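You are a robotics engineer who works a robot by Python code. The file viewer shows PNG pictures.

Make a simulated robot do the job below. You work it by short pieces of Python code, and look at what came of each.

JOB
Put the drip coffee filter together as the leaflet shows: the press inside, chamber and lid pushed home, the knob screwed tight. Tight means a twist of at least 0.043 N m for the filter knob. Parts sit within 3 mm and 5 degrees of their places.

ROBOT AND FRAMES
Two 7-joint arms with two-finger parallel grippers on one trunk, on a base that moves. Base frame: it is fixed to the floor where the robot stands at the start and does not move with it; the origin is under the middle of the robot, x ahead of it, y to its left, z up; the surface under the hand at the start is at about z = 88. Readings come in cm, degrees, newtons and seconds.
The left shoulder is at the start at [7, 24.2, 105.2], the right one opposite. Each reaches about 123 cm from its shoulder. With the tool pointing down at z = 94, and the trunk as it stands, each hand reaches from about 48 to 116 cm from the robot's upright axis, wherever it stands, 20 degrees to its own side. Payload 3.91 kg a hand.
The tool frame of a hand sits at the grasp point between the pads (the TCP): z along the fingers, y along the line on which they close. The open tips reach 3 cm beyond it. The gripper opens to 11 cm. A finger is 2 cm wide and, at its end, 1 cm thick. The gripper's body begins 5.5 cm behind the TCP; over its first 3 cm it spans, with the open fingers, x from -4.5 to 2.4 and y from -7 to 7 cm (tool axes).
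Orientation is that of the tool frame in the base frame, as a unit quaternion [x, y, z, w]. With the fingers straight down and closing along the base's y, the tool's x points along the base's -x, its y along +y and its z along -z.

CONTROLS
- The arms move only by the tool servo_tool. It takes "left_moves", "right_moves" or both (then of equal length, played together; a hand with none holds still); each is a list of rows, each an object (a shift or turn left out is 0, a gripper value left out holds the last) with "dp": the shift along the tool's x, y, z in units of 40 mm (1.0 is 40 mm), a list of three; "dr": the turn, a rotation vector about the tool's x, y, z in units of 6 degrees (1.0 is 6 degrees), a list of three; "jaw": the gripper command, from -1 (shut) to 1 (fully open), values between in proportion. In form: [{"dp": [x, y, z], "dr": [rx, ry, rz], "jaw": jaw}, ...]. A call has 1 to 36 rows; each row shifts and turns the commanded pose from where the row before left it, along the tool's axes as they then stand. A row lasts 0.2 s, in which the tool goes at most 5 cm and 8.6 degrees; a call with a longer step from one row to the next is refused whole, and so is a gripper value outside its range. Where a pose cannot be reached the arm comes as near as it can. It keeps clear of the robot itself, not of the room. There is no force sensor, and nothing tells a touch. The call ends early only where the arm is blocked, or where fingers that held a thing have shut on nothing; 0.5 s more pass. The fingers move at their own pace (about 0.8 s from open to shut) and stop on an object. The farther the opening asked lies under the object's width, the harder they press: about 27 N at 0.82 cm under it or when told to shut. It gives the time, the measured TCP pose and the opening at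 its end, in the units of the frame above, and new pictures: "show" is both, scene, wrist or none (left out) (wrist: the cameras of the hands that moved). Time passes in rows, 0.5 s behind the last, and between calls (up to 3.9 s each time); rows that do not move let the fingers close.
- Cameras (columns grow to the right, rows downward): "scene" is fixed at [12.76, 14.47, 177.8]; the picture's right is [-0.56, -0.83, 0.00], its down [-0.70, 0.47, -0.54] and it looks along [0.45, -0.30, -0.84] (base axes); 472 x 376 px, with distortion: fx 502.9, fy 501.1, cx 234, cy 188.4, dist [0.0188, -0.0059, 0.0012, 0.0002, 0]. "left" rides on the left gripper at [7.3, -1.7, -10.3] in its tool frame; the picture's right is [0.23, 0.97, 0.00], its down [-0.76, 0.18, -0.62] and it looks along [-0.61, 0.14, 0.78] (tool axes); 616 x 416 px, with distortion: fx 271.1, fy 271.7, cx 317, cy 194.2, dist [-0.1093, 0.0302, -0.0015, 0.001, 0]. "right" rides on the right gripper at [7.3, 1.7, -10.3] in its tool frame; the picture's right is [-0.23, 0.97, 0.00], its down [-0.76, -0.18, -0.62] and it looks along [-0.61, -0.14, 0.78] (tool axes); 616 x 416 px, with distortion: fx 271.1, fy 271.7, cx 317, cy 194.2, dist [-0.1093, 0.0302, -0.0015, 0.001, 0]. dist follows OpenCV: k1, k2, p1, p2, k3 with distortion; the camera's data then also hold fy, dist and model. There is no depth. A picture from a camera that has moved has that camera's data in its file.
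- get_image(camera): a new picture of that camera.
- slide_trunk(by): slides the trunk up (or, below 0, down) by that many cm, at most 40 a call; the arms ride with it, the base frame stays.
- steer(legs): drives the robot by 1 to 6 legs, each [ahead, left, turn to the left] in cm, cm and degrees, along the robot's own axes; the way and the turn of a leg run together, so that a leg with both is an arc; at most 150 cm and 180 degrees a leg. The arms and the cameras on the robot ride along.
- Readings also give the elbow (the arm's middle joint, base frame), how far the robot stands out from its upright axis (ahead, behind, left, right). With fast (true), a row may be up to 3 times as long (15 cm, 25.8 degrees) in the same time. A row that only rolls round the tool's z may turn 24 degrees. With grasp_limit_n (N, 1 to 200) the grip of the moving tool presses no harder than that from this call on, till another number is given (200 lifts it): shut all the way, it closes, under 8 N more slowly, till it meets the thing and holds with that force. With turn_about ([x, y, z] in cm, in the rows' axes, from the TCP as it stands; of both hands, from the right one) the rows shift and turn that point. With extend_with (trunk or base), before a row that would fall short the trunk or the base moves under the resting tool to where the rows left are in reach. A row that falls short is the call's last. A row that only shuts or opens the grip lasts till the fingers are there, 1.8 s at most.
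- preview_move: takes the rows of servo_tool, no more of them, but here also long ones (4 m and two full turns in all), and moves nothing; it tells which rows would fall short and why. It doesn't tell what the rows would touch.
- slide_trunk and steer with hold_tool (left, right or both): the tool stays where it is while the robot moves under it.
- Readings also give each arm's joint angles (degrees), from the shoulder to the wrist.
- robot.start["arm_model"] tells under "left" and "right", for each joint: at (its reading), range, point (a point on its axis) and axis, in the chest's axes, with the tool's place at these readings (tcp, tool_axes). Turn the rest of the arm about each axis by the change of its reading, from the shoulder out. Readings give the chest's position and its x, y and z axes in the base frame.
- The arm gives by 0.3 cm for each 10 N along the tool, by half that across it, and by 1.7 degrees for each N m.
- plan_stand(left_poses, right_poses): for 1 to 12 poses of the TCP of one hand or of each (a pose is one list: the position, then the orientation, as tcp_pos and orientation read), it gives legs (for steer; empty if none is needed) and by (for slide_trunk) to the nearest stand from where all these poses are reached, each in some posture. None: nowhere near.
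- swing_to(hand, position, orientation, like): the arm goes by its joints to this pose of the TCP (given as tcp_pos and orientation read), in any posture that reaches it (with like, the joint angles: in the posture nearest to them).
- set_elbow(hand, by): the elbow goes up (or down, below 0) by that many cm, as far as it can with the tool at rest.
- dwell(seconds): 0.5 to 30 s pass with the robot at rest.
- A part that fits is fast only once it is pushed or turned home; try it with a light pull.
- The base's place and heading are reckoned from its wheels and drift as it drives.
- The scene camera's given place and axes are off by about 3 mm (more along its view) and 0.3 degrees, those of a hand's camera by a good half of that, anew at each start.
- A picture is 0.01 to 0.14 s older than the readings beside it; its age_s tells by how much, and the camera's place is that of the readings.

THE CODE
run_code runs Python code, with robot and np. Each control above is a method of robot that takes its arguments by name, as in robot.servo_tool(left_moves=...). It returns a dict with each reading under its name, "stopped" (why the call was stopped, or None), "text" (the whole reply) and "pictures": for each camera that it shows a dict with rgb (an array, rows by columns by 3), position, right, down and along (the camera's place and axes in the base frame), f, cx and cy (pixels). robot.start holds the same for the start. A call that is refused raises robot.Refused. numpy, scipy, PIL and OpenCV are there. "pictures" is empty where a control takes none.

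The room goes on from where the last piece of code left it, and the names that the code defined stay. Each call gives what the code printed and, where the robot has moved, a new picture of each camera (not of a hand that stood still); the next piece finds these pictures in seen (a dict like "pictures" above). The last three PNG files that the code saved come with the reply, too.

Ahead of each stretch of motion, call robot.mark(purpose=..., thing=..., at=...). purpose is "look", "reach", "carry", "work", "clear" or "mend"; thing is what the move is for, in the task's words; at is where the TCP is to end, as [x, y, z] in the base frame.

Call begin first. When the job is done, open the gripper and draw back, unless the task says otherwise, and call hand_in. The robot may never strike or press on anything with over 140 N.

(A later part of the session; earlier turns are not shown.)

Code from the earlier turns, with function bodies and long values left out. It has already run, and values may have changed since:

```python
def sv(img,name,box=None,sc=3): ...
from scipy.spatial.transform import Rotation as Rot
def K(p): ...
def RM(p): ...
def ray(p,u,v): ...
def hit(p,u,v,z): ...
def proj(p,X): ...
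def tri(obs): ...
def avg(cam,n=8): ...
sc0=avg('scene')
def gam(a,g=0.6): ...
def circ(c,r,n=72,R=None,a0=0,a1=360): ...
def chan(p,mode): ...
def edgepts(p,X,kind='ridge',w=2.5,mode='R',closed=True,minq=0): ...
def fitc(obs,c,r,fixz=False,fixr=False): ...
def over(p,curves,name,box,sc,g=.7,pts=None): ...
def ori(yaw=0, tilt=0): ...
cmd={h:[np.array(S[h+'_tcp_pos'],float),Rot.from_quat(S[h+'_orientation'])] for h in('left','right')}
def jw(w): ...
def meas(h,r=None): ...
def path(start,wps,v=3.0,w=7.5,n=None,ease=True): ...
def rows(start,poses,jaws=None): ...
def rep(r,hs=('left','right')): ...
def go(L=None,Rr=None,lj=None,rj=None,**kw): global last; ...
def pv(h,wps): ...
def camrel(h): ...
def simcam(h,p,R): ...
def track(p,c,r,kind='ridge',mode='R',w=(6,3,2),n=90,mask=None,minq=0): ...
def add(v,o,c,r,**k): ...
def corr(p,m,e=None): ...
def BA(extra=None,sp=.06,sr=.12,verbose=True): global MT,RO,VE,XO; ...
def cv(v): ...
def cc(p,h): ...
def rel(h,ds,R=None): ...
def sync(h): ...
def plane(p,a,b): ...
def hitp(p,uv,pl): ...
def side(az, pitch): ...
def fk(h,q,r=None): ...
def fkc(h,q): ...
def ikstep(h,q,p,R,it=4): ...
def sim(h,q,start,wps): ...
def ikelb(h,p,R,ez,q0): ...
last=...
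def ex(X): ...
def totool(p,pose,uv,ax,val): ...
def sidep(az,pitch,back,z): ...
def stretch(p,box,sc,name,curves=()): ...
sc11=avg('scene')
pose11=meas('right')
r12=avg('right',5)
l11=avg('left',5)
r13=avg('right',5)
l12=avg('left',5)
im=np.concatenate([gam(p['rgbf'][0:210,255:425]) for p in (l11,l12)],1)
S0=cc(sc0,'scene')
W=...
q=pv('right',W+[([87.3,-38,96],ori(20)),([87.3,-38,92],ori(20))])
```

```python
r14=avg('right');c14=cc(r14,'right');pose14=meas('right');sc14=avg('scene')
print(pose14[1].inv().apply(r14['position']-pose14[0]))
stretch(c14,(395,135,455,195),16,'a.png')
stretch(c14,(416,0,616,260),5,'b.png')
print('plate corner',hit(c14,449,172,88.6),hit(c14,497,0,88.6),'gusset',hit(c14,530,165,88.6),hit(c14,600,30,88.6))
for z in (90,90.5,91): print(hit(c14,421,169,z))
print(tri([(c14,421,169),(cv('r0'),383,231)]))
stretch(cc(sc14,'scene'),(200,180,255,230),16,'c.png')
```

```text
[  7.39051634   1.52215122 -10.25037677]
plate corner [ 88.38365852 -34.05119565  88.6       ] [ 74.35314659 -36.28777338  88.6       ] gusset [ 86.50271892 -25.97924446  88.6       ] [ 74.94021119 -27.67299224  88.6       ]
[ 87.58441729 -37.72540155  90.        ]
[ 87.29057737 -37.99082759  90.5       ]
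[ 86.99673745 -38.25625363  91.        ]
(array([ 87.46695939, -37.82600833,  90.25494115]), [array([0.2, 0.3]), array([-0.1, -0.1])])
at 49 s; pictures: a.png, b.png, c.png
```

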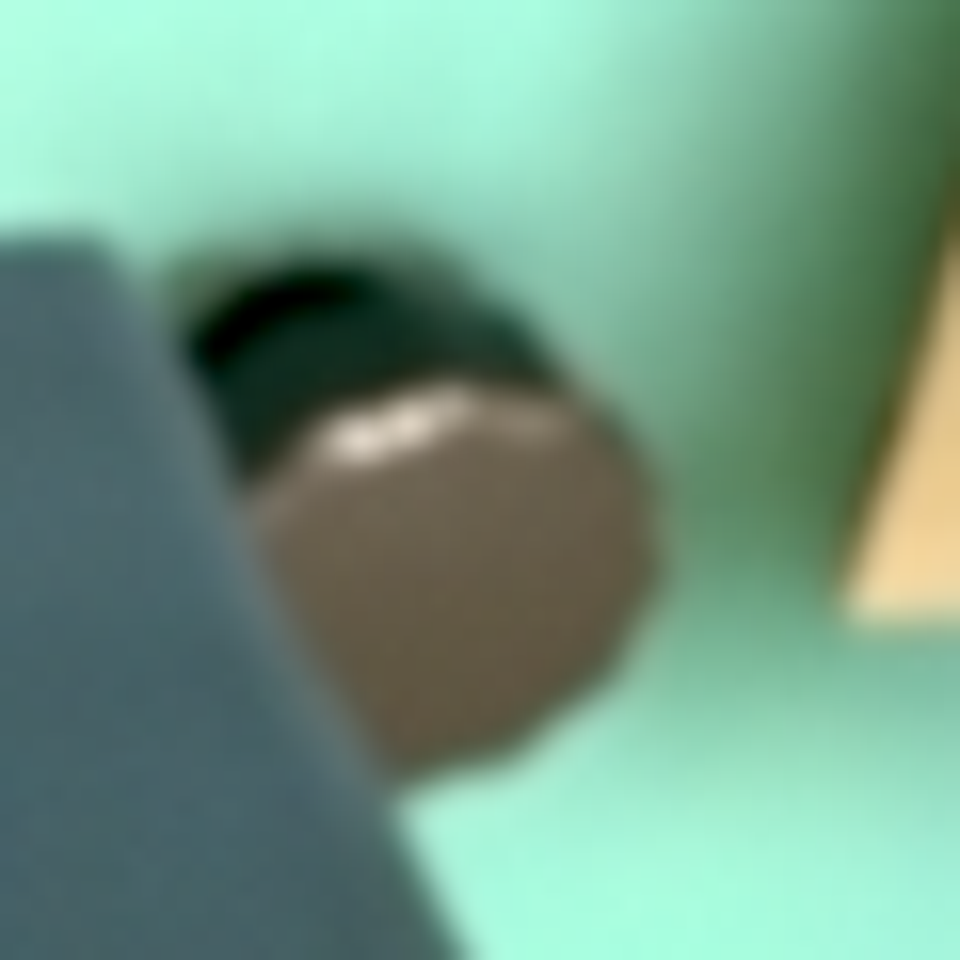

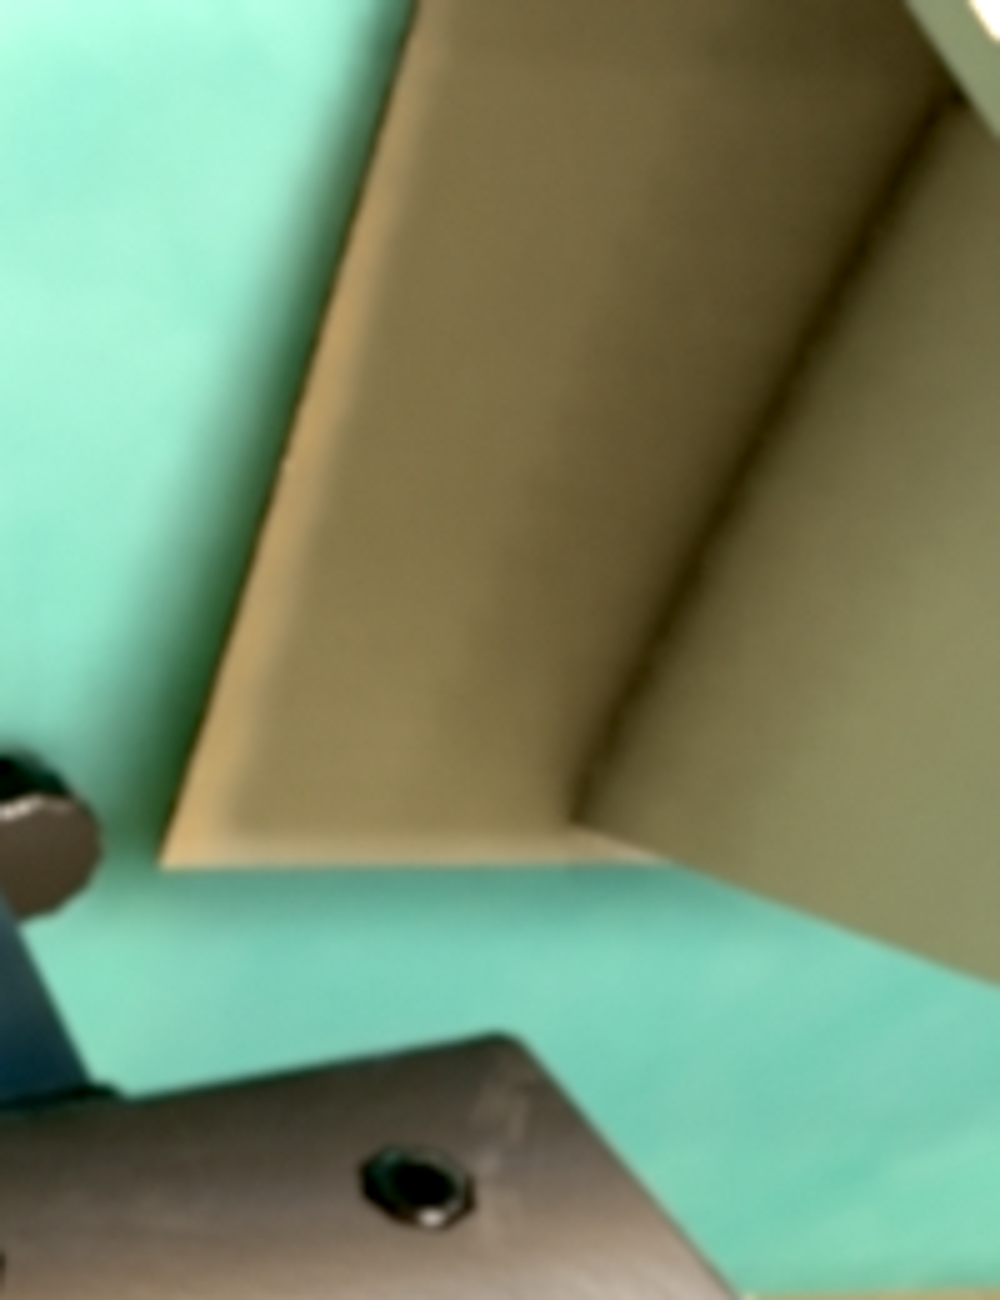

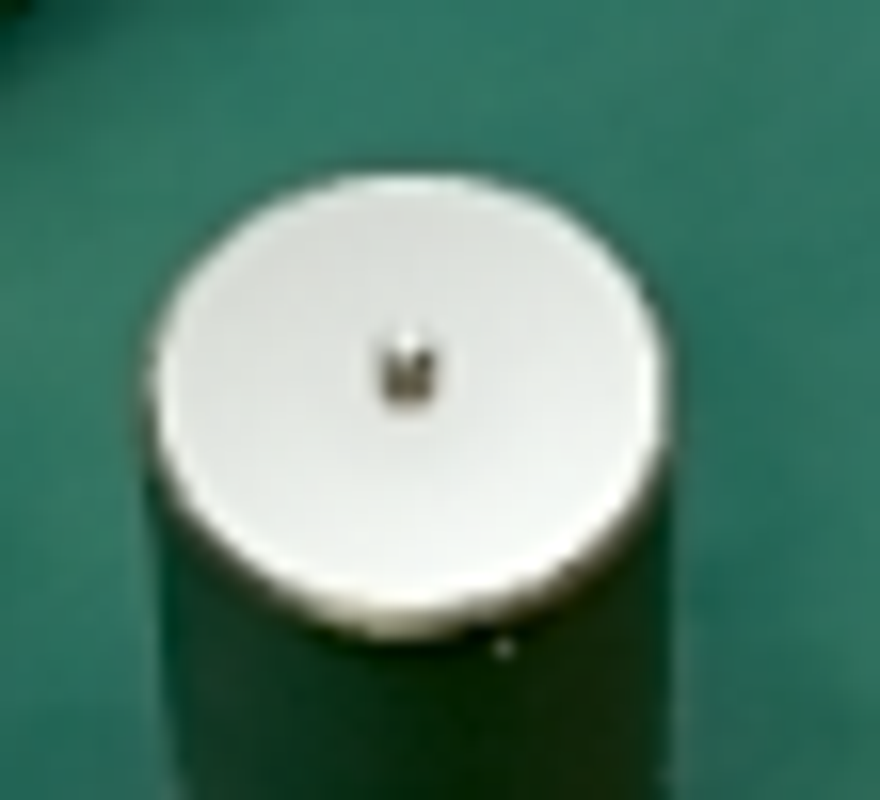

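```python
d=np.array([88.38,-34.05,0])-np.array([69.6,-36.6,0]);n=np.cross(d,[0,0,1]);n/=np.linalg.norm(n)
e_top=hitp(S0,(243,0),(n,n@XO['lc'][:3]));print(e_top,hitp(c14,(611,0),(n,n@XO['lc'][:3])),hitp(c14,(606,14),(n,n@XO['lc'][:3])))
u=e_top-XO['lc'][:3];u/=np.linalg.norm(u);print(np.degrees(np.arcsin(u[2])))
EDGE=XO['lc'][:3]+np.linspace(0,31,63)[:,None]*u+[.3,0,0];print(EDGE[-1])
def lean(yaw,a): return Rot.from_rotvec(np.radians(a)*np.array([.95,.31,0]))*ori(yaw)
def segd(P_,a,b):
    t=np.clip((P_-a)@(b-a)/((b-a)@(b-a)),0,1);return np.linalg.norm(P_-a-t[:,None]*(b-a),axis=1).min()
def clear(pp,q):
    for p,R in pp:
        q,e=ikstep('right',q,p,R,3);el=fkc('right',q)[2][3];w=p+R.apply([0,0,-19])
        print(np.round(p,1),'arm',round(segd(EDGE,w,el),1),'hand',round(segd(EDGE,w,p),1),'cam',round(segd(EDGE,p+R.apply([7.3,1.7,-10.3]),p+R.apply([9,2.1,-12.5])),1),np.round(q))
W=[([86.3,-43.5,96.0],lean(18,5)),([87.2,-39.2,94.9],lean(18,6)),([87.22,-37.9,94.3],lean(18,5))]
pp=path(cmd['right'],W,v=2.2);clear(pp+[(np.array([87.2,-37.9,92.4]),ori(18))],last['right_joint angles'])
q=pv('right',pp+[(np.array([87.2,-37.9,92.4]),ori(18))])
# size of wrist ball and forearm from an earlier picture
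w=pose11[0]+pose11[1].apply([0,0,-19]);dv=(w-S0['position']);dv/=np.linalg.norm(dv);a=np.cross(dv,[0,0,1]);a/=np.linalg.norm(a);Rb=np.c_[a,np.cross(dv,a),dv]
el=np.array([36.91,-55.91,137.7]);f=(el-w)/np.linalg.norm(el-w)
over(cc(sc11,'scene'),[circ(w,4,R=Rb),circ(w+6*f,3.5,R=Rb),circ(w+12*f,4,R=Rb)],'a.png',(170,40,370,230),5)
```

```text
[ 83.332135   -34.64929841 113.12665687] [ 74.16861648 -35.89354613  96.71751033] [ 74.63782279 -35.82983601  96.87041686]
60.60754565962143
[ 84.97182964 -34.46739099 115.52678837]
[ 83.8 -46.9  99. ] arm 13.0 hand 12.4 cam 13.5 [ -64.  124.   67.   87.  -75.   89. -172.]
[ 85.1 -45.7  97.5] arm 12.1 hand 11.8 cam 12.0 [ -64.  126.   65.   86.  -73.   87. -172.]
[ 86.  -44.2  96.4] arm 11.2 hand 11.1 cam 10.5 [ -66.  127.   65.   85.  -71.   86. -171.]
[ 86.6 -42.5  95.7] arm 9.9 hand 9.9 cam 8.8 [ -66.  128.   64.   84.  -69.   84. -170.]
[ 87.1 -40.3  95.2] arm 8.2 hand 8.2 cam 6.8 [ -66.  130.   63.   84.  -68.   83. -169.]
[ 87.2 -38.7  94.7] arm 6.8 hand 6.8 cam 5.1 [ -66.  131.   63.   85.  -68.   82. -168.]
[ 87.2 -37.9  94.3] arm 6.0 hand 6.1 cam 4.2 [ -66.  132.   62.   85.  -69.   81. -167.]
[ 87.2 -37.9  92.4] arm 4.8 hand 5.1 cam 3.3 [ -66.  132.   60.   87.  -73.   80. -165.]
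every row is in reach
at 49 s; pictures: scene, a.png
```

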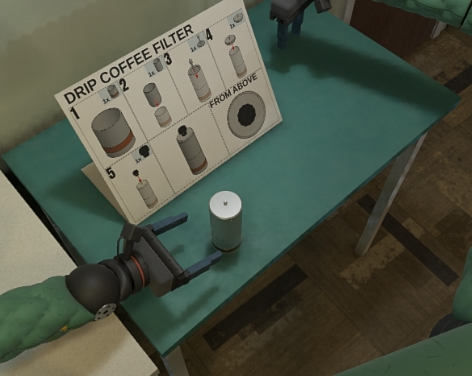

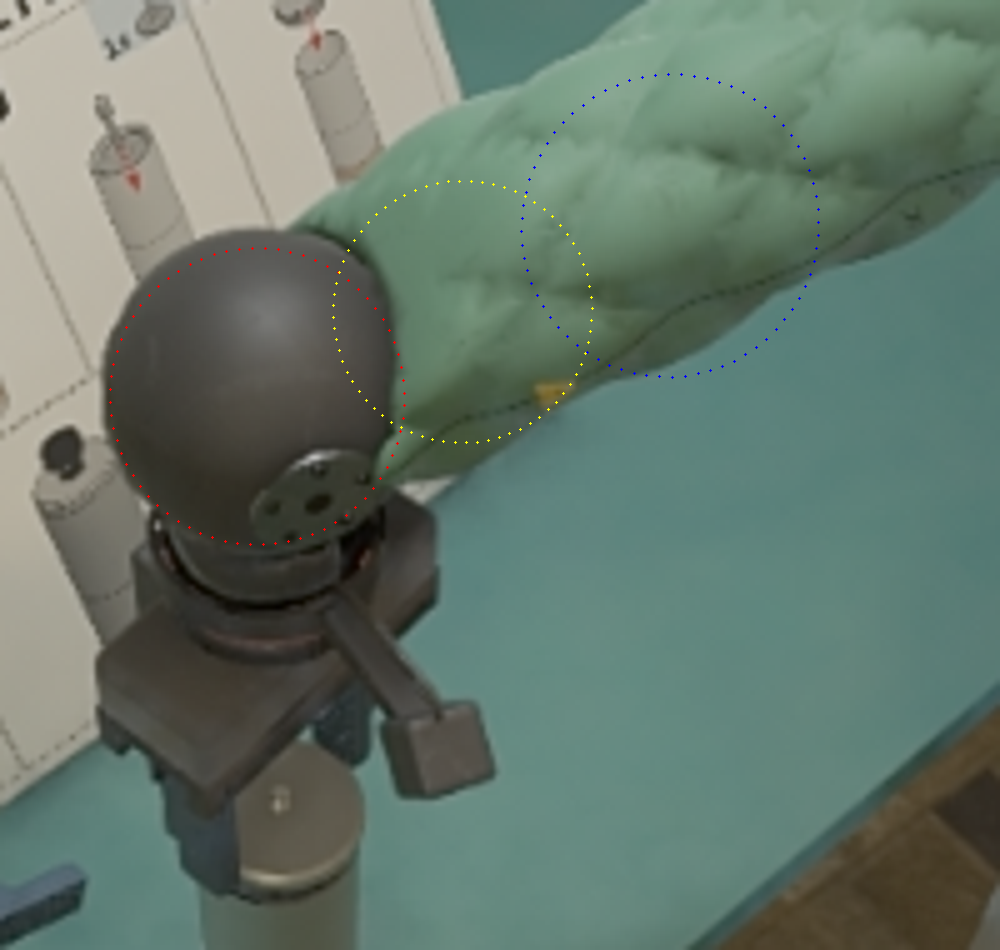

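```python
r=go(Rr=pp,rj=4.6)
r15=avg('right');c15=cc(r15,'right');pose15=meas('right')
print(pose15[1].inv().apply(r15['position']-pose15[0]))
stretch(c15,(280,100,360,180),12,'a.png')
sc15=avg('scene',4);sv(np.clip(abs(sc15['rgbf']-sc14['rgbf'])*4,0,255).astype(np.uint8),'c.png',None,2)
```

```text
t 50.6 stopped None chest [0.95, -0.06, 105.13]
right [ 87.12 -37.87  94.16] err [-0.1   0.03 -0.14] rot err [-0.03  0.12  0.08] w 4.57 q [-60.6, 133.7, 53.8, 85.2, -64.0, 77.1, -168.8] elb [42.58, -61.31, 122.67]
[  7.34244145   1.58783741 -10.2637725 ]
at 51 s; pictures: scene, right, a.png, c.png
```

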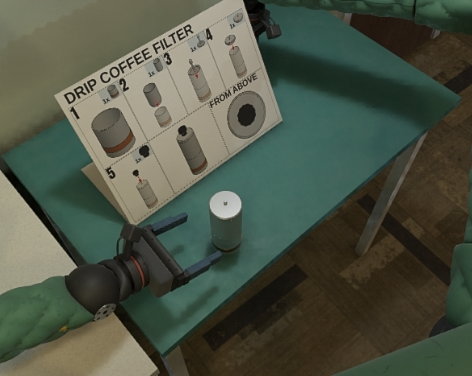

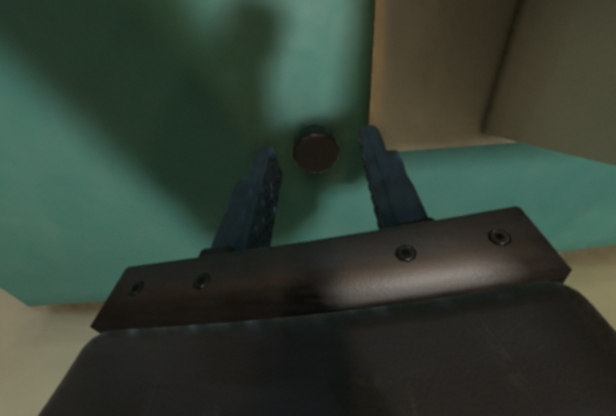

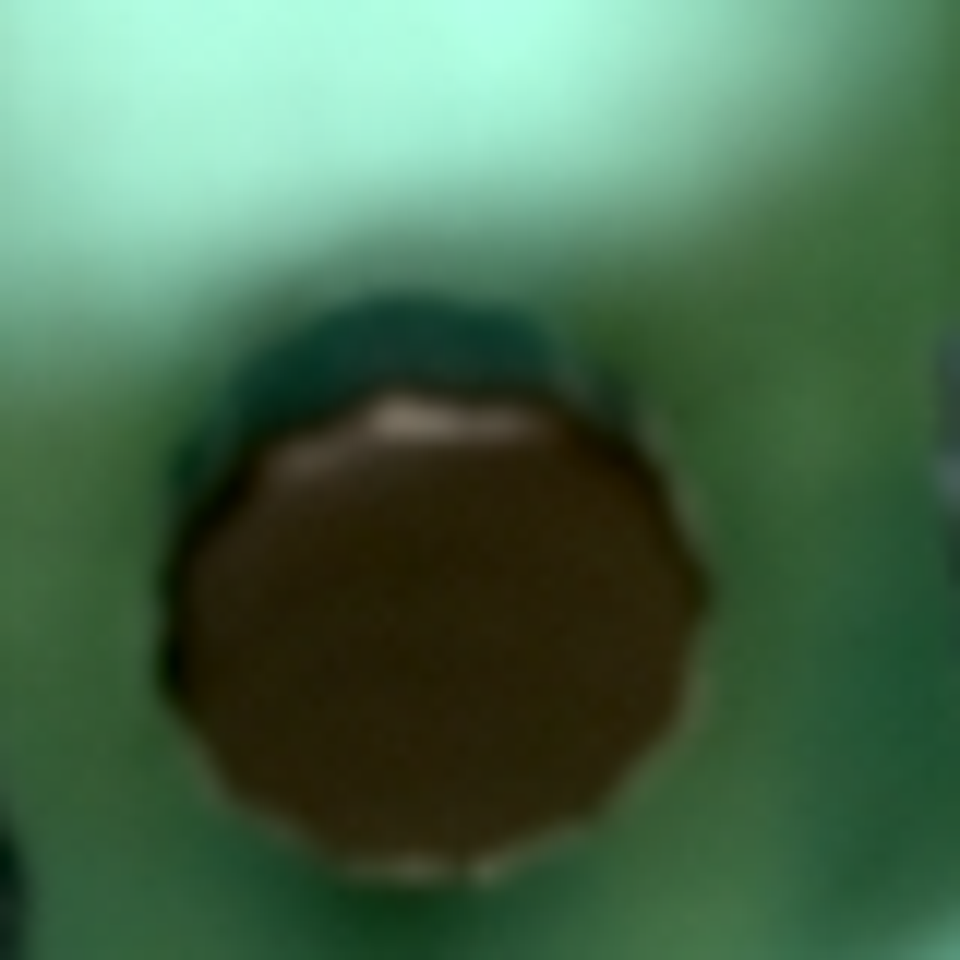

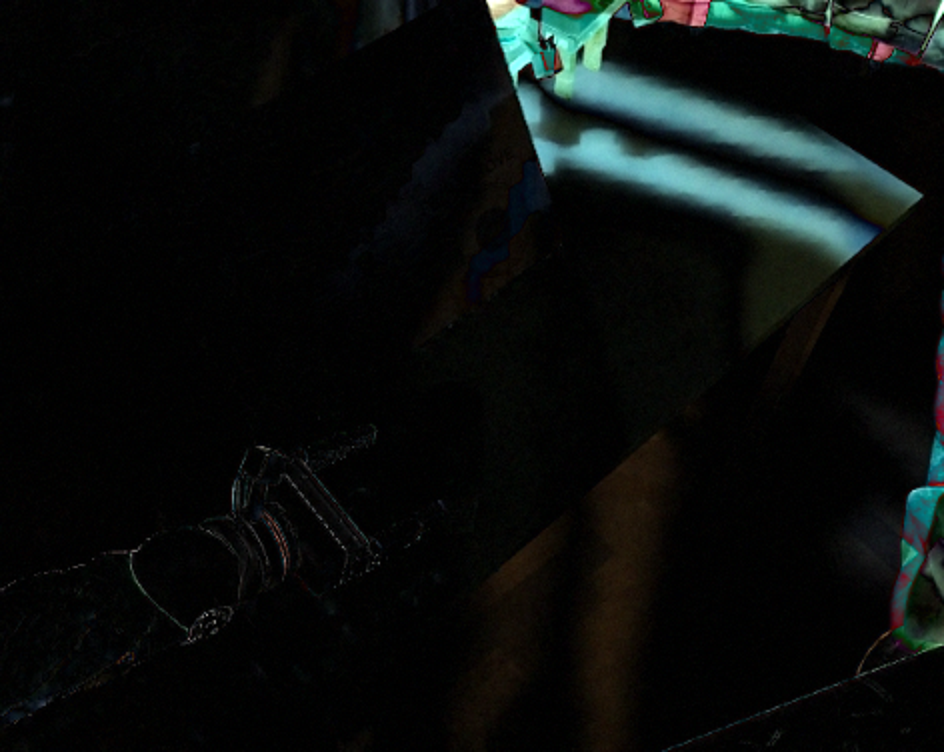

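```python
NOM={'right':np.array([7.3,1.66,-10.2]),'left':np.array([7.25,-1.7,-10.38])}
def fuse(p,h,pose,usecmd=True):
    # average the camera's own place with those from the TCP reading and the command
    q=dict(p);ps=[np.array(p['position']),pose[0]+pose[1].apply(NOM[h])]
    if usecmd: ps.append(cmd[h][0]+CB[h]+cmd[h][1].apply(NOM[h]))
    q['position']=np.mean(ps,0);return cc(q,h)
CB={'right':np.array([-.1,-.02,-.14]),'left':np.array([.06,0,0])}
c15=fuse(r15,'right',pose15);c14=fuse(r14,'right',pose14,False)
k15=np.array([(280+a/12-.5,100+b/12-.5) for a,b in [(400,395),(560,408),(660,485),(705,600),(690,715),(590,825),(485,882),(340,875),(225,800),(170,690),(180,570),(255,455)]])
k14=np.array([(395+a/16-.5,135+b/16-.5) for a,b in [(255,495),(345,420),(460,385),(575,400),(645,470),(662,570),(615,680),(520,757),(400,785)]])
print(fitc([(c15,k15),(c14,k14)],[87.2,-37.9,90.6],1.35))
for z in (90.2,90.5,90.8): print(fitc([(c15,k15)],[87.2,-37.9,z],1.35,fixz=True),fitc([(c14,k14)],[87.2,-37.9,z],1.35,fixz=True))
kn=fitc([(c15,k15),(c14,k14)],[87.2,-37.9,90.6],1.35)[0]
cur=[circ(kn[:3],kn[3]),circ(kn[:3]-[0,0,1.0],kn[3]),circ([kn[0],kn[1],88.37],.8)]
stretch(c15,(280,100,360,180),12,'a.png',cur);stretch(c14,(395,135,455,195),16,'b.png',cur)
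stretch(cv('l2'),(5,85,85,140),12,'c.png')
H=np.array([hit(c15,*q,kn[2]) for q in k15])-kn[:3];print(np.round(np.degrees(np.arctan2(H[:,1],H[:,0]))%30))
```

```text
(array([ 87.694, -37.694,  90.288,   1.375]), 0.237, 23)
(array([ 87.74 , -37.682,  90.2  ,   1.394]), 0.275, 14) (array([ 87.732, -37.626,  90.2  ,   1.343]), 0.192, 11)
(array([ 87.578, -37.72 ,  90.5  ,   1.365]), 0.275, 14) (array([ 87.552, -37.787,  90.5  ,   1.323]), 0.192, 11)
(array([ 87.416, -37.757,  90.8  ,   1.336]), 0.275, 14) (array([ 87.371, -37.949,  90.8  ,   1.303]), 0.192, 11)
[12. 10. 12. 13. 16. 11. 15. 14. 12. 12. 14. 14.]
at 51 s; pictures: a.png, b.png, c.png
```

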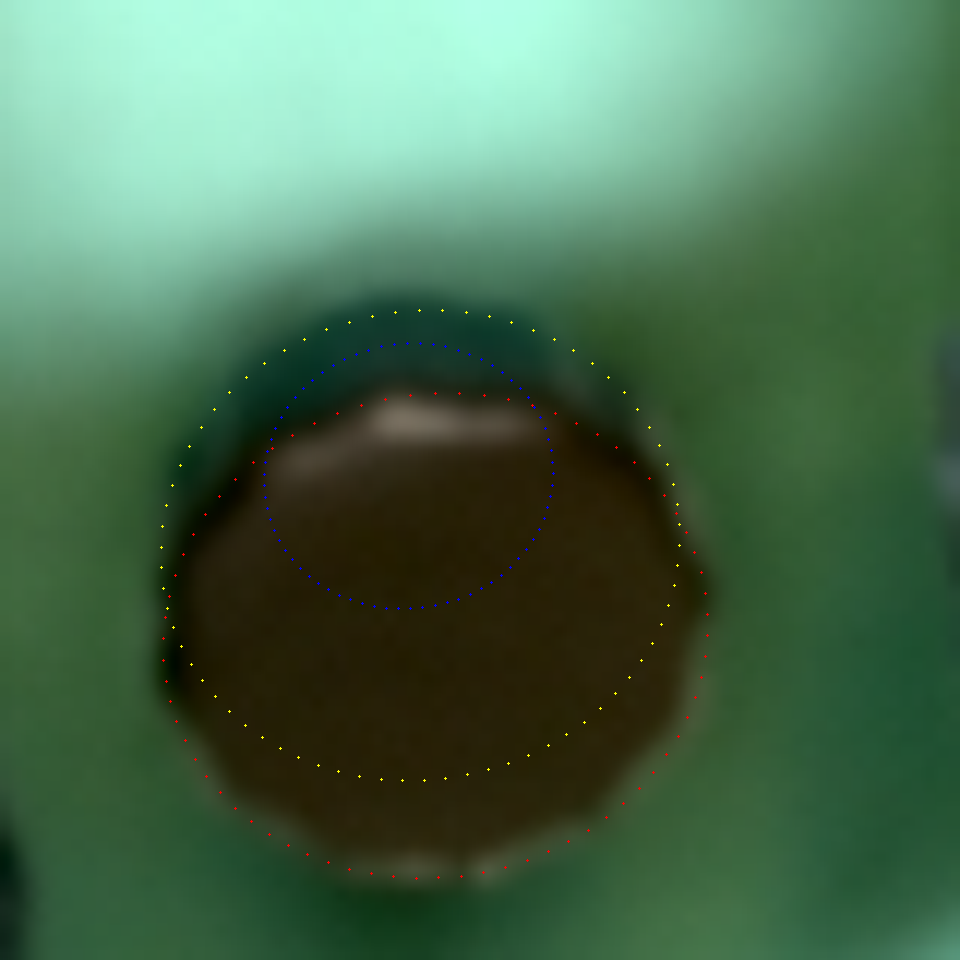

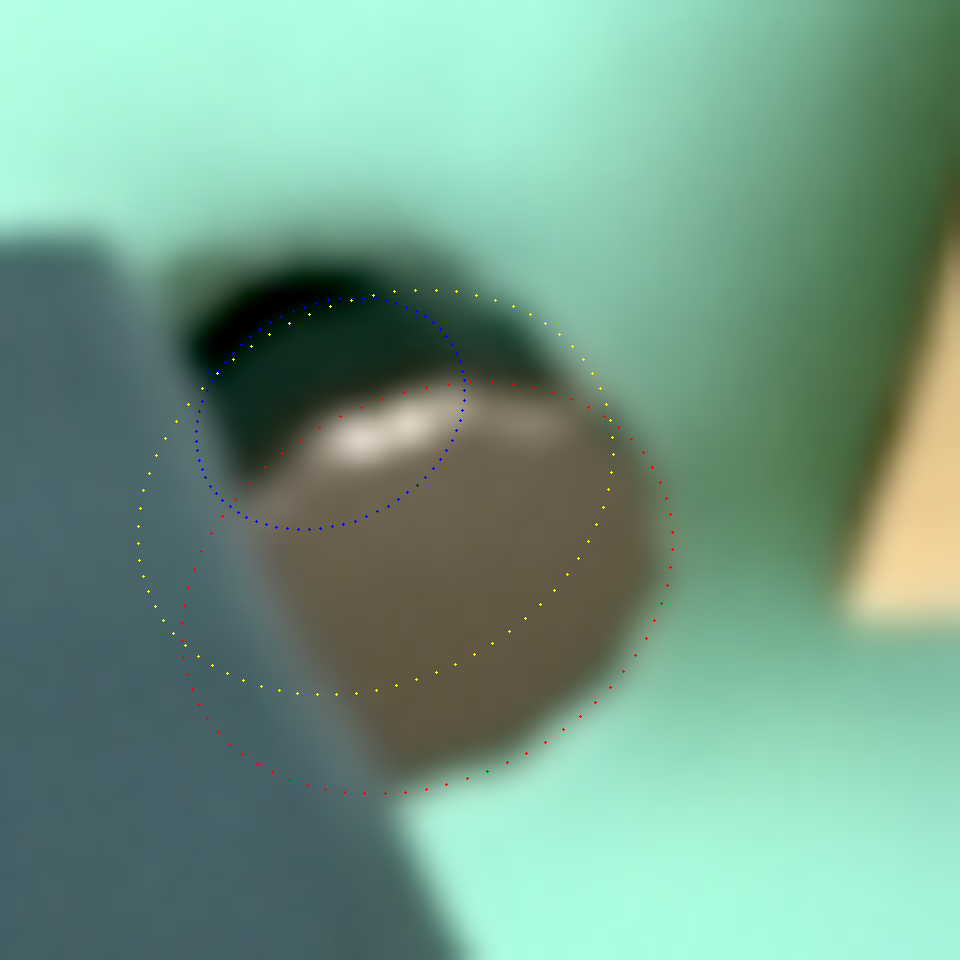

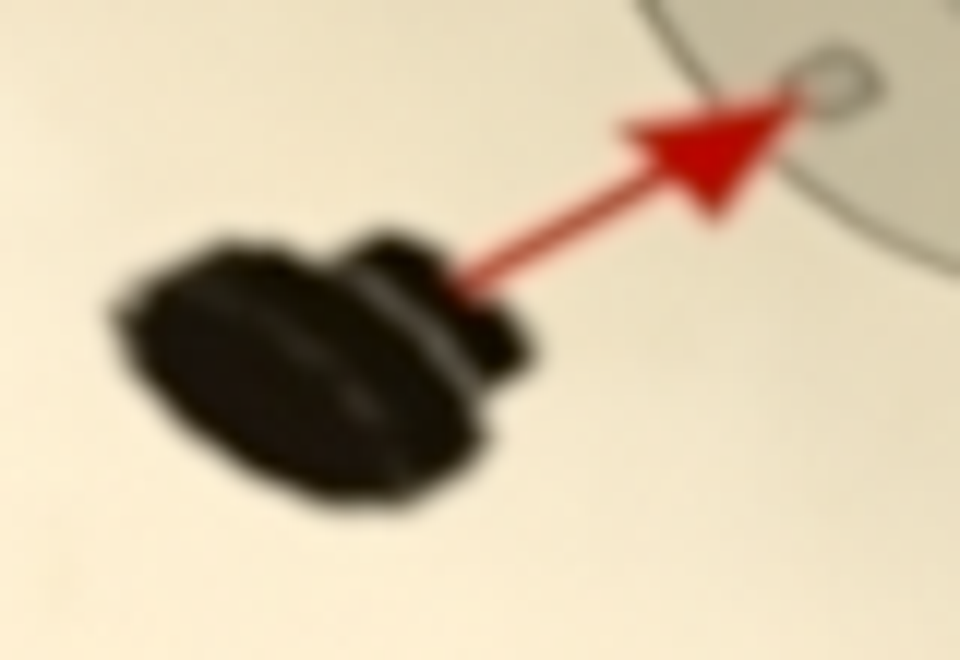

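```python
t=np.array([87.75,-37.82,92.2]);Qk=lean(19,3.0)
pp=path(cmd['right'],[(t+[-.08,0,1.1],lean(18.5,4.3)),(t,Qk)],n=4,ease=False);clear(pp,last['right_joint angles'])
r=go(Rr=pp+[pp[-1]],rj=[4.6,4.5,4.3,4.0,0],grasp_limit_n=15)
r16=avg('right');pose16=meas('right');c16=fuse(r16,'right',pose16)
stretch(c16,(270,115,370,215),10,'a.png')
```

```text
[ 87.5 -37.8  93.8] arm 6.0 hand 6.2 cam 4.2 [ -61.  134.   54.   85.  -64.   77. -169.]
[ 87.7 -37.8  93.3] arm 6.0 hand 6.3 cam 4.2 [ -62.  134.   54.   85.  -64.   77. -169.]
[ 87.7 -37.8  92.8] arm 5.9 hand 6.3 cam 4.1 [ -62.  134.   53.   85.  -65.   76. -169.]
[ 87.8 -37.8  92.2] arm 5.8 hand 6.3 cam 4.0 [ -62.  135.   53.   85.  -66.   76. -169.]
t 53.5 stopped None chest [0.95, -0.06, 105.13]
right [ 87.78 -37.86  92.22] err [ 0.03 -0.04  0.02] rot err [0.01 0.01 0.11] w 2.67 q [-61.3, 134.5, 52.6, 85.3, -65.8, 75.4, -169.1] elb [43.13, -60.5, 122.39]
at 54 s; pictures: scene, right, a.png
```

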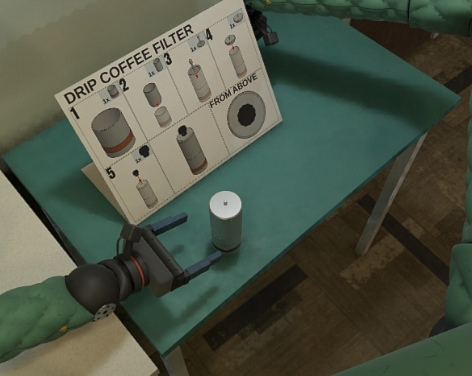

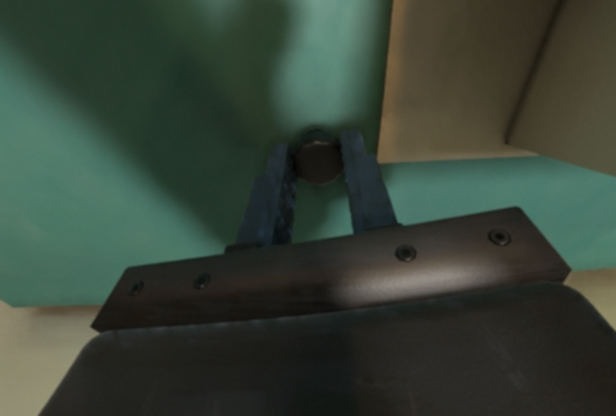

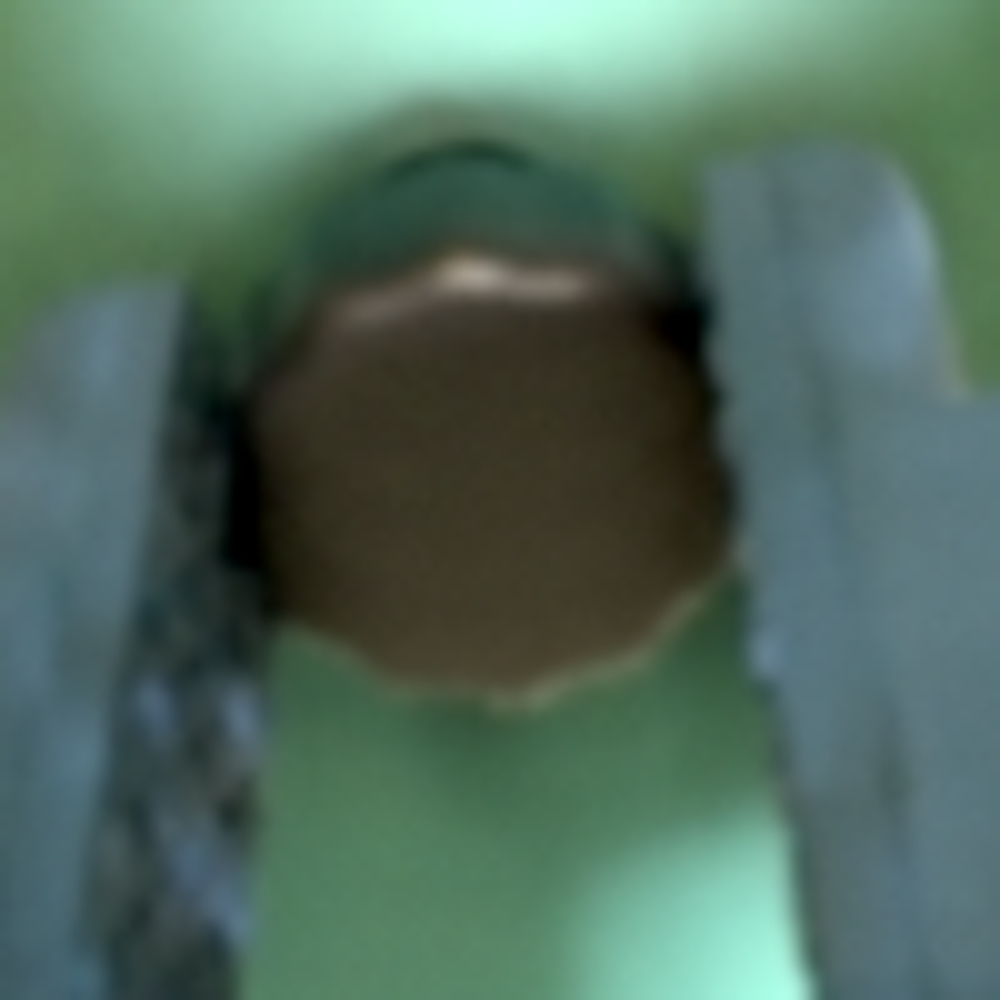

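```python
k16=np.array([(270+a/10-.5,115+b/10-.5) for a,b in [(455,252),(590,265),(335,300),(245,410),(275,615),(385,688),(520,710),(645,665),(738,565)]])
x=fitc([(c16,k16)],kn[:3],1.38,fixr=True);print(x)
cp=fuse(r16,'right',pose16);tp16=(pose16[0]+cmd['right'][0]+CB['right']+r16['position']-pose16[1].apply(NOM['right']))/3
print('knob top in tool',pose16[1].inv().apply(x[0][:3]-tp16))
x=fitc([(c16,k16)],[*kn[:2],90.4],1.38,fixz=True);print(x,pose16[1].inv().apply(x[0][:3]-tp16))
sc16=avg('scene');S16=cc(sc16,'scene');l13=avg('left');c13=fuse(l13,'left',meas('left'))
e=track(S16,[51.15,-8.9,102.35],2.85,kind='fall',w=(2,2))
print('stud base',hit(S16,200+407/16-.5,180+387/16-.5,102.45))
ax=np.array([51.17,-8.88])
stretch(c13,(255,0,425,210),5,'a.png',[circ([*ax,102.4],2.75),circ([*ax,101.64],2.95),circ([*ax,88.37],2.95)])
HL=sidep(-85,14,.8,97.2)
sim('left',last['left_joint angles'],cmd['left'],[HL])
WR=[([87.7,-39.5,94.0],lean(19,7)),([84,-46.5,98.5],lean(19,4)),([72,-47,104.5],ori(21)),([61,-35,109],ori(33)),([54,-19,110.3],ori(48)),([51.4,-10,109.6],ori(58)),([51.2,-8.85,108.2],ori(60))]
sim('right',last['right_joint angles'],cmd['right'],WR)
TR=[(np.array(p,float),R) for p,R in WR]+[(np.array([51.2,-8.85,106.0]),ori(y)) for y in range(60,-271,-30)]
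q=robot.preview_move(left_moves=rows(cmd['left'],[HL]*len(TR)),right_moves=rows(cmd['right'],TR));print(q['text'])
```

```text
(array([ 87.63 , -37.774,  90.706,   1.38 ]), 0.068, 11)
knob top in tool [0.03858261 0.06031581 1.48328182]
(array([ 87.816, -37.736,  90.4  ,   1.415]), 0.068, 11) [-0.14937936  0.01926089  1.78768418]
[ 51.13  -8.97 102.35] 2.766 0.11 86
stud base [ 51.10412468  -8.92479584 102.45      ]
[51.1 -8.1 97.2] [ 126.   33. -133.  139.  -66.  -22.  -15.] elb [ 46.5  51.6 130.8] wr [ 48.8  10.5 102.2] 0.0
[ 87.7 -39.5  94. ] [ -61.  133.   54.   84.  -64.   77. -169.] elb [ 42.4 -61.8 122. ] wr [ 87.1 -41.  113.4] 0.94
[ 84.  -46.5  98.5] [ -61.  124.   62.   87.  -71.   86. -169.] elb [ 37.3 -66.8 119.7] wr [ 83.2 -47.  118. ] 1.07
[ 72.  -47.  104.5] [ -52.  114.   62.  103.  -74.   94. -167.] elb [ 28.2 -72.  119.6] wr [ 71.3 -46.8 124. ] 0.0
[ 61 -35 109] [ -47.  115.   67.  119.  -67.   96. -161.] elb [ 27.1 -71.7 122. ] wr [ 60.3 -34.8 128.5] 0.0
[ 54.  -19.  110.3] [ -47.  127.   72.  128.  -59.   89. -157.] elb [ 33.9 -64.9 128.9] wr [ 53.3 -18.8 129.8] 0.0
[ 51.4 -10.  109.6] [ -48.  137.   76.  129.  -57.   84. -158.] elb [ 39.2 -58.4 132.4] wr [ 50.7  -9.8 129.1] 0.0
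[ 51.2  -8.8 108.2] [ -49.  138.   76.  130.  -58.   82. -158.] elb [ 40.3 -57.4 132.3] wr [ 50.5  -8.7 127.7] 0.0
every row is in reach
at 54 s; pictures: scene, a.png
```

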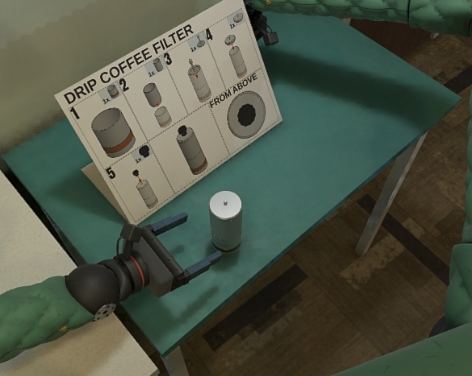

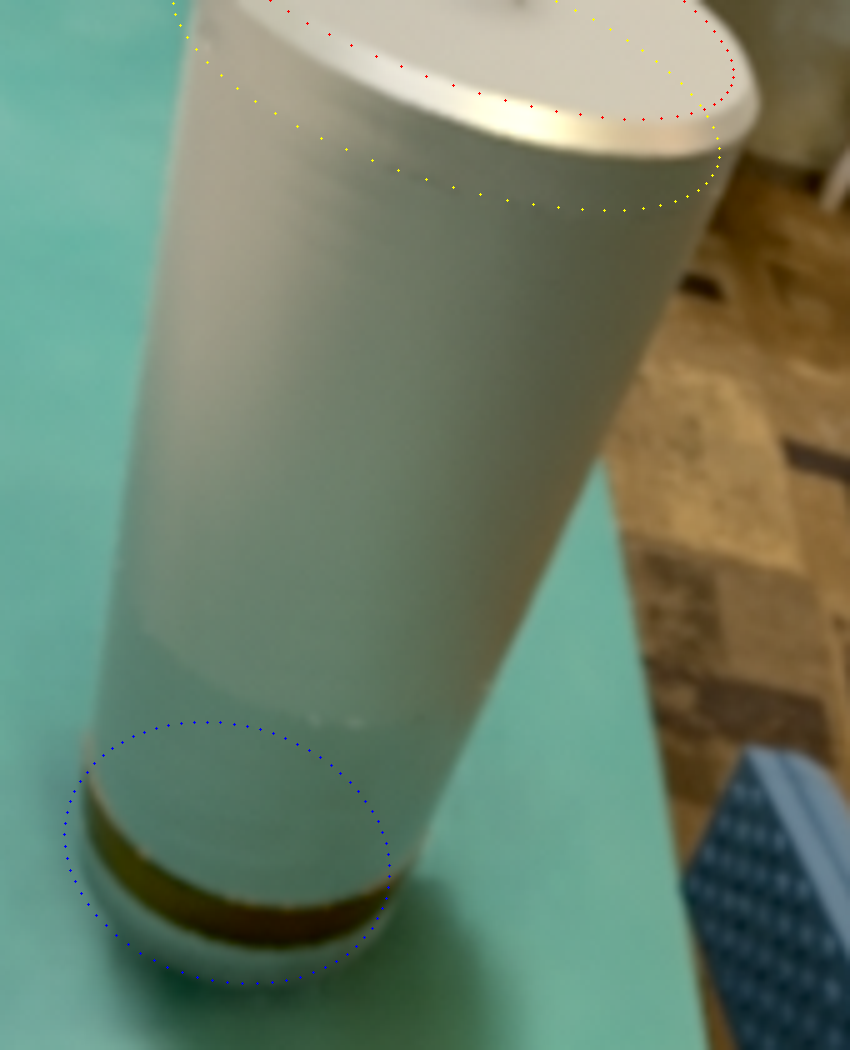

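```python
ax=np.array([51.08,-8.92])
HL=sidep(-85,13,.8,97.6);HL=(HL[0]-CB['left'],HL[1])
WR[-2]=([51.4,-10,109.4],ori(62));WR[-1]=([51.2,-8.9,107.9],ori(65))
TR=[(np.array(p,float),R) for p,R in WR]+[(np.array([51.2,-8.85,105.8]),ori(y)) for y in range(60,-265,-20)]
q=robot.preview_move(left_moves=rows(cmd['left'],[HL]*len(TR)),right_moves=rows(cmd['right'],TR));print(q['text'])
a=[(cmd['right'][0]+[0,0,.7],lean(19,4.5))]
pp=a+path(a[0],WR,v=3.4);print(len(pp));clear(pp[:9],last['right_joint angles'])
lp=path(cmd['left'],[HL],n=8);lp=[tuple(cmd['left'])]*(len(pp)-10)+lp+[lp[-1]]*2
if 'every row' in q['text']:
    robot.mark(purpose='carry',thing='knob',at=[51.1,-8.9,106.6])
    r=go(L=lp,Rr=pp,lj=[9]*(len(pp)-3)+[8.2,7.5,7.2])
```

```text
every row is in reach
23
[ 87.8 -37.8  92.9] arm 6.2 hand 6.6 cam 4.3 [ -62.  134.   53.   85.  -64.   76. -170.]
[ 87.7 -39.5  94. ] arm 8.3 hand 8.4 cam 6.4 [ -62.  133.   55.   84.  -63.   77. -170.]
[ 86.9 -42.7  95.7] arm 10.4 hand 10.4 cam 9.3 [ -62.  130.   57.   84.  -67.   81. -170.]
[ 85.3 -45.6  97.4] arm 12.7 hand 12.3 cam 12.2 [ -62.  126.   60.   86.  -70.   84. -170.]
[ 83.4 -46.6  99. ] arm 13.5 hand 12.4 cam 13.7 [ -62.  124.   63.   88.  -72.   87. -170.]
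[ 80.6 -46.8 100.6] arm 14.4 hand 11.8 cam 15.2 [ -60.  121.   63.   91.  -72.   89. -171.]
[ 77.3 -46.9 102.2] arm 16.0 hand 11.4 cam 17.5 [ -57.  119.   63.   96.  -73.   91. -169.]
[ 73.9 -47.  103.7] arm 18.3 hand 12.1 cam 20.1 [ -54.  116.   63.  101.  -74.   93. -167.]
[ 71.2 -46.9 104.9] arm 20.4 hand 13.3 cam 22.4 [ -52.  114.   64.  104.  -74.   95. -167.]
t 59.3 stopped None chest [0.73, -0.03, 105.09]
left [50.96 -8.21 97.42] err [ 0.01 -0.09 -0.18] rot err [ 0.15  0.2  -0.08] w 7.21 q [123.3, 35.0, -129.8, 138.6, -63.2, -20.2, -18.8] elb [46.91, 52.73, 128.27]
right [ 51.07  -8.98 107.81] err [-0.13 -0.08 -0.09] rot err [-0.04 -0.16  0.09] w 2.67 q [-47.5, 138.6, 73.2, 130.1, -58.4, 80.7, -163.8] elb [39.44, -57.33, 133.59]
at 59 s; pictures: scene, right, left
```

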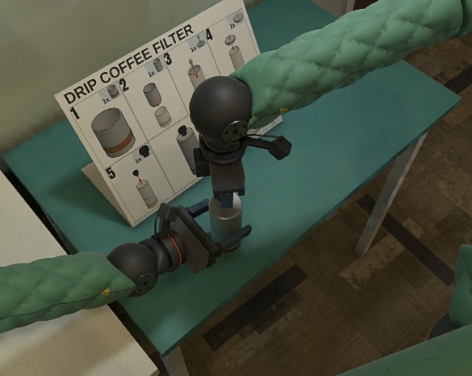

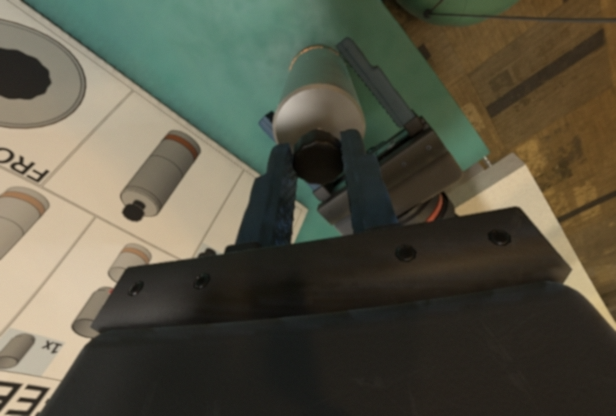

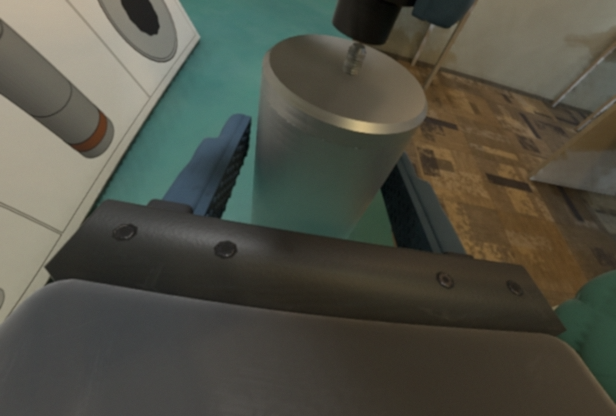

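```python
l14=avg('left',5);pl=meas('left');c=fuse(l14,'left',pl)
print('stud in left tool',pl[1].inv().apply(hit(c,351.5,70,102.45)-pl[0]),hit(c,351.5,70,102.45))
robot.mark(purpose='reach',thing='chamber',at=[51.0,-8.15,97.5])
r=go(L=[tuple(cmd['left'])],lj=0,grasp_limit_n=15)
l15=avg('left');r17=avg('right');sc17=avg('scene');poseL=meas('left');pose17=meas('right')
cL=fuse(l15,'left',poseL);cR=fuse(r17,'right',pose17)
stretch(cL,(255,0,435,145),7,'a.png');stretch(cR,(260,70,380,200),9,'b.png');stretch(cL,(325,0,405,85),14,'c.png')
```

```text
stud in left tool [ 5.0689624   0.04196657 -0.41364599] [ 50.99864283  -8.96156555 102.45      ]
t 60.5 stopped None chest [0.71, -0.02, 105.09]
left [50.98 -8.18 97.45] err [ 0.03 -0.06 -0.15] rot err [-0.02  0.01 -0.04] w 5.79 q [123.2, 35.1, -129.7, 138.5, -63.3, -20.2, -19.0] elb [46.52, 53.12, 128.41]
at 61 s; pictures: scene, left, a.png, b.png, c.png
```

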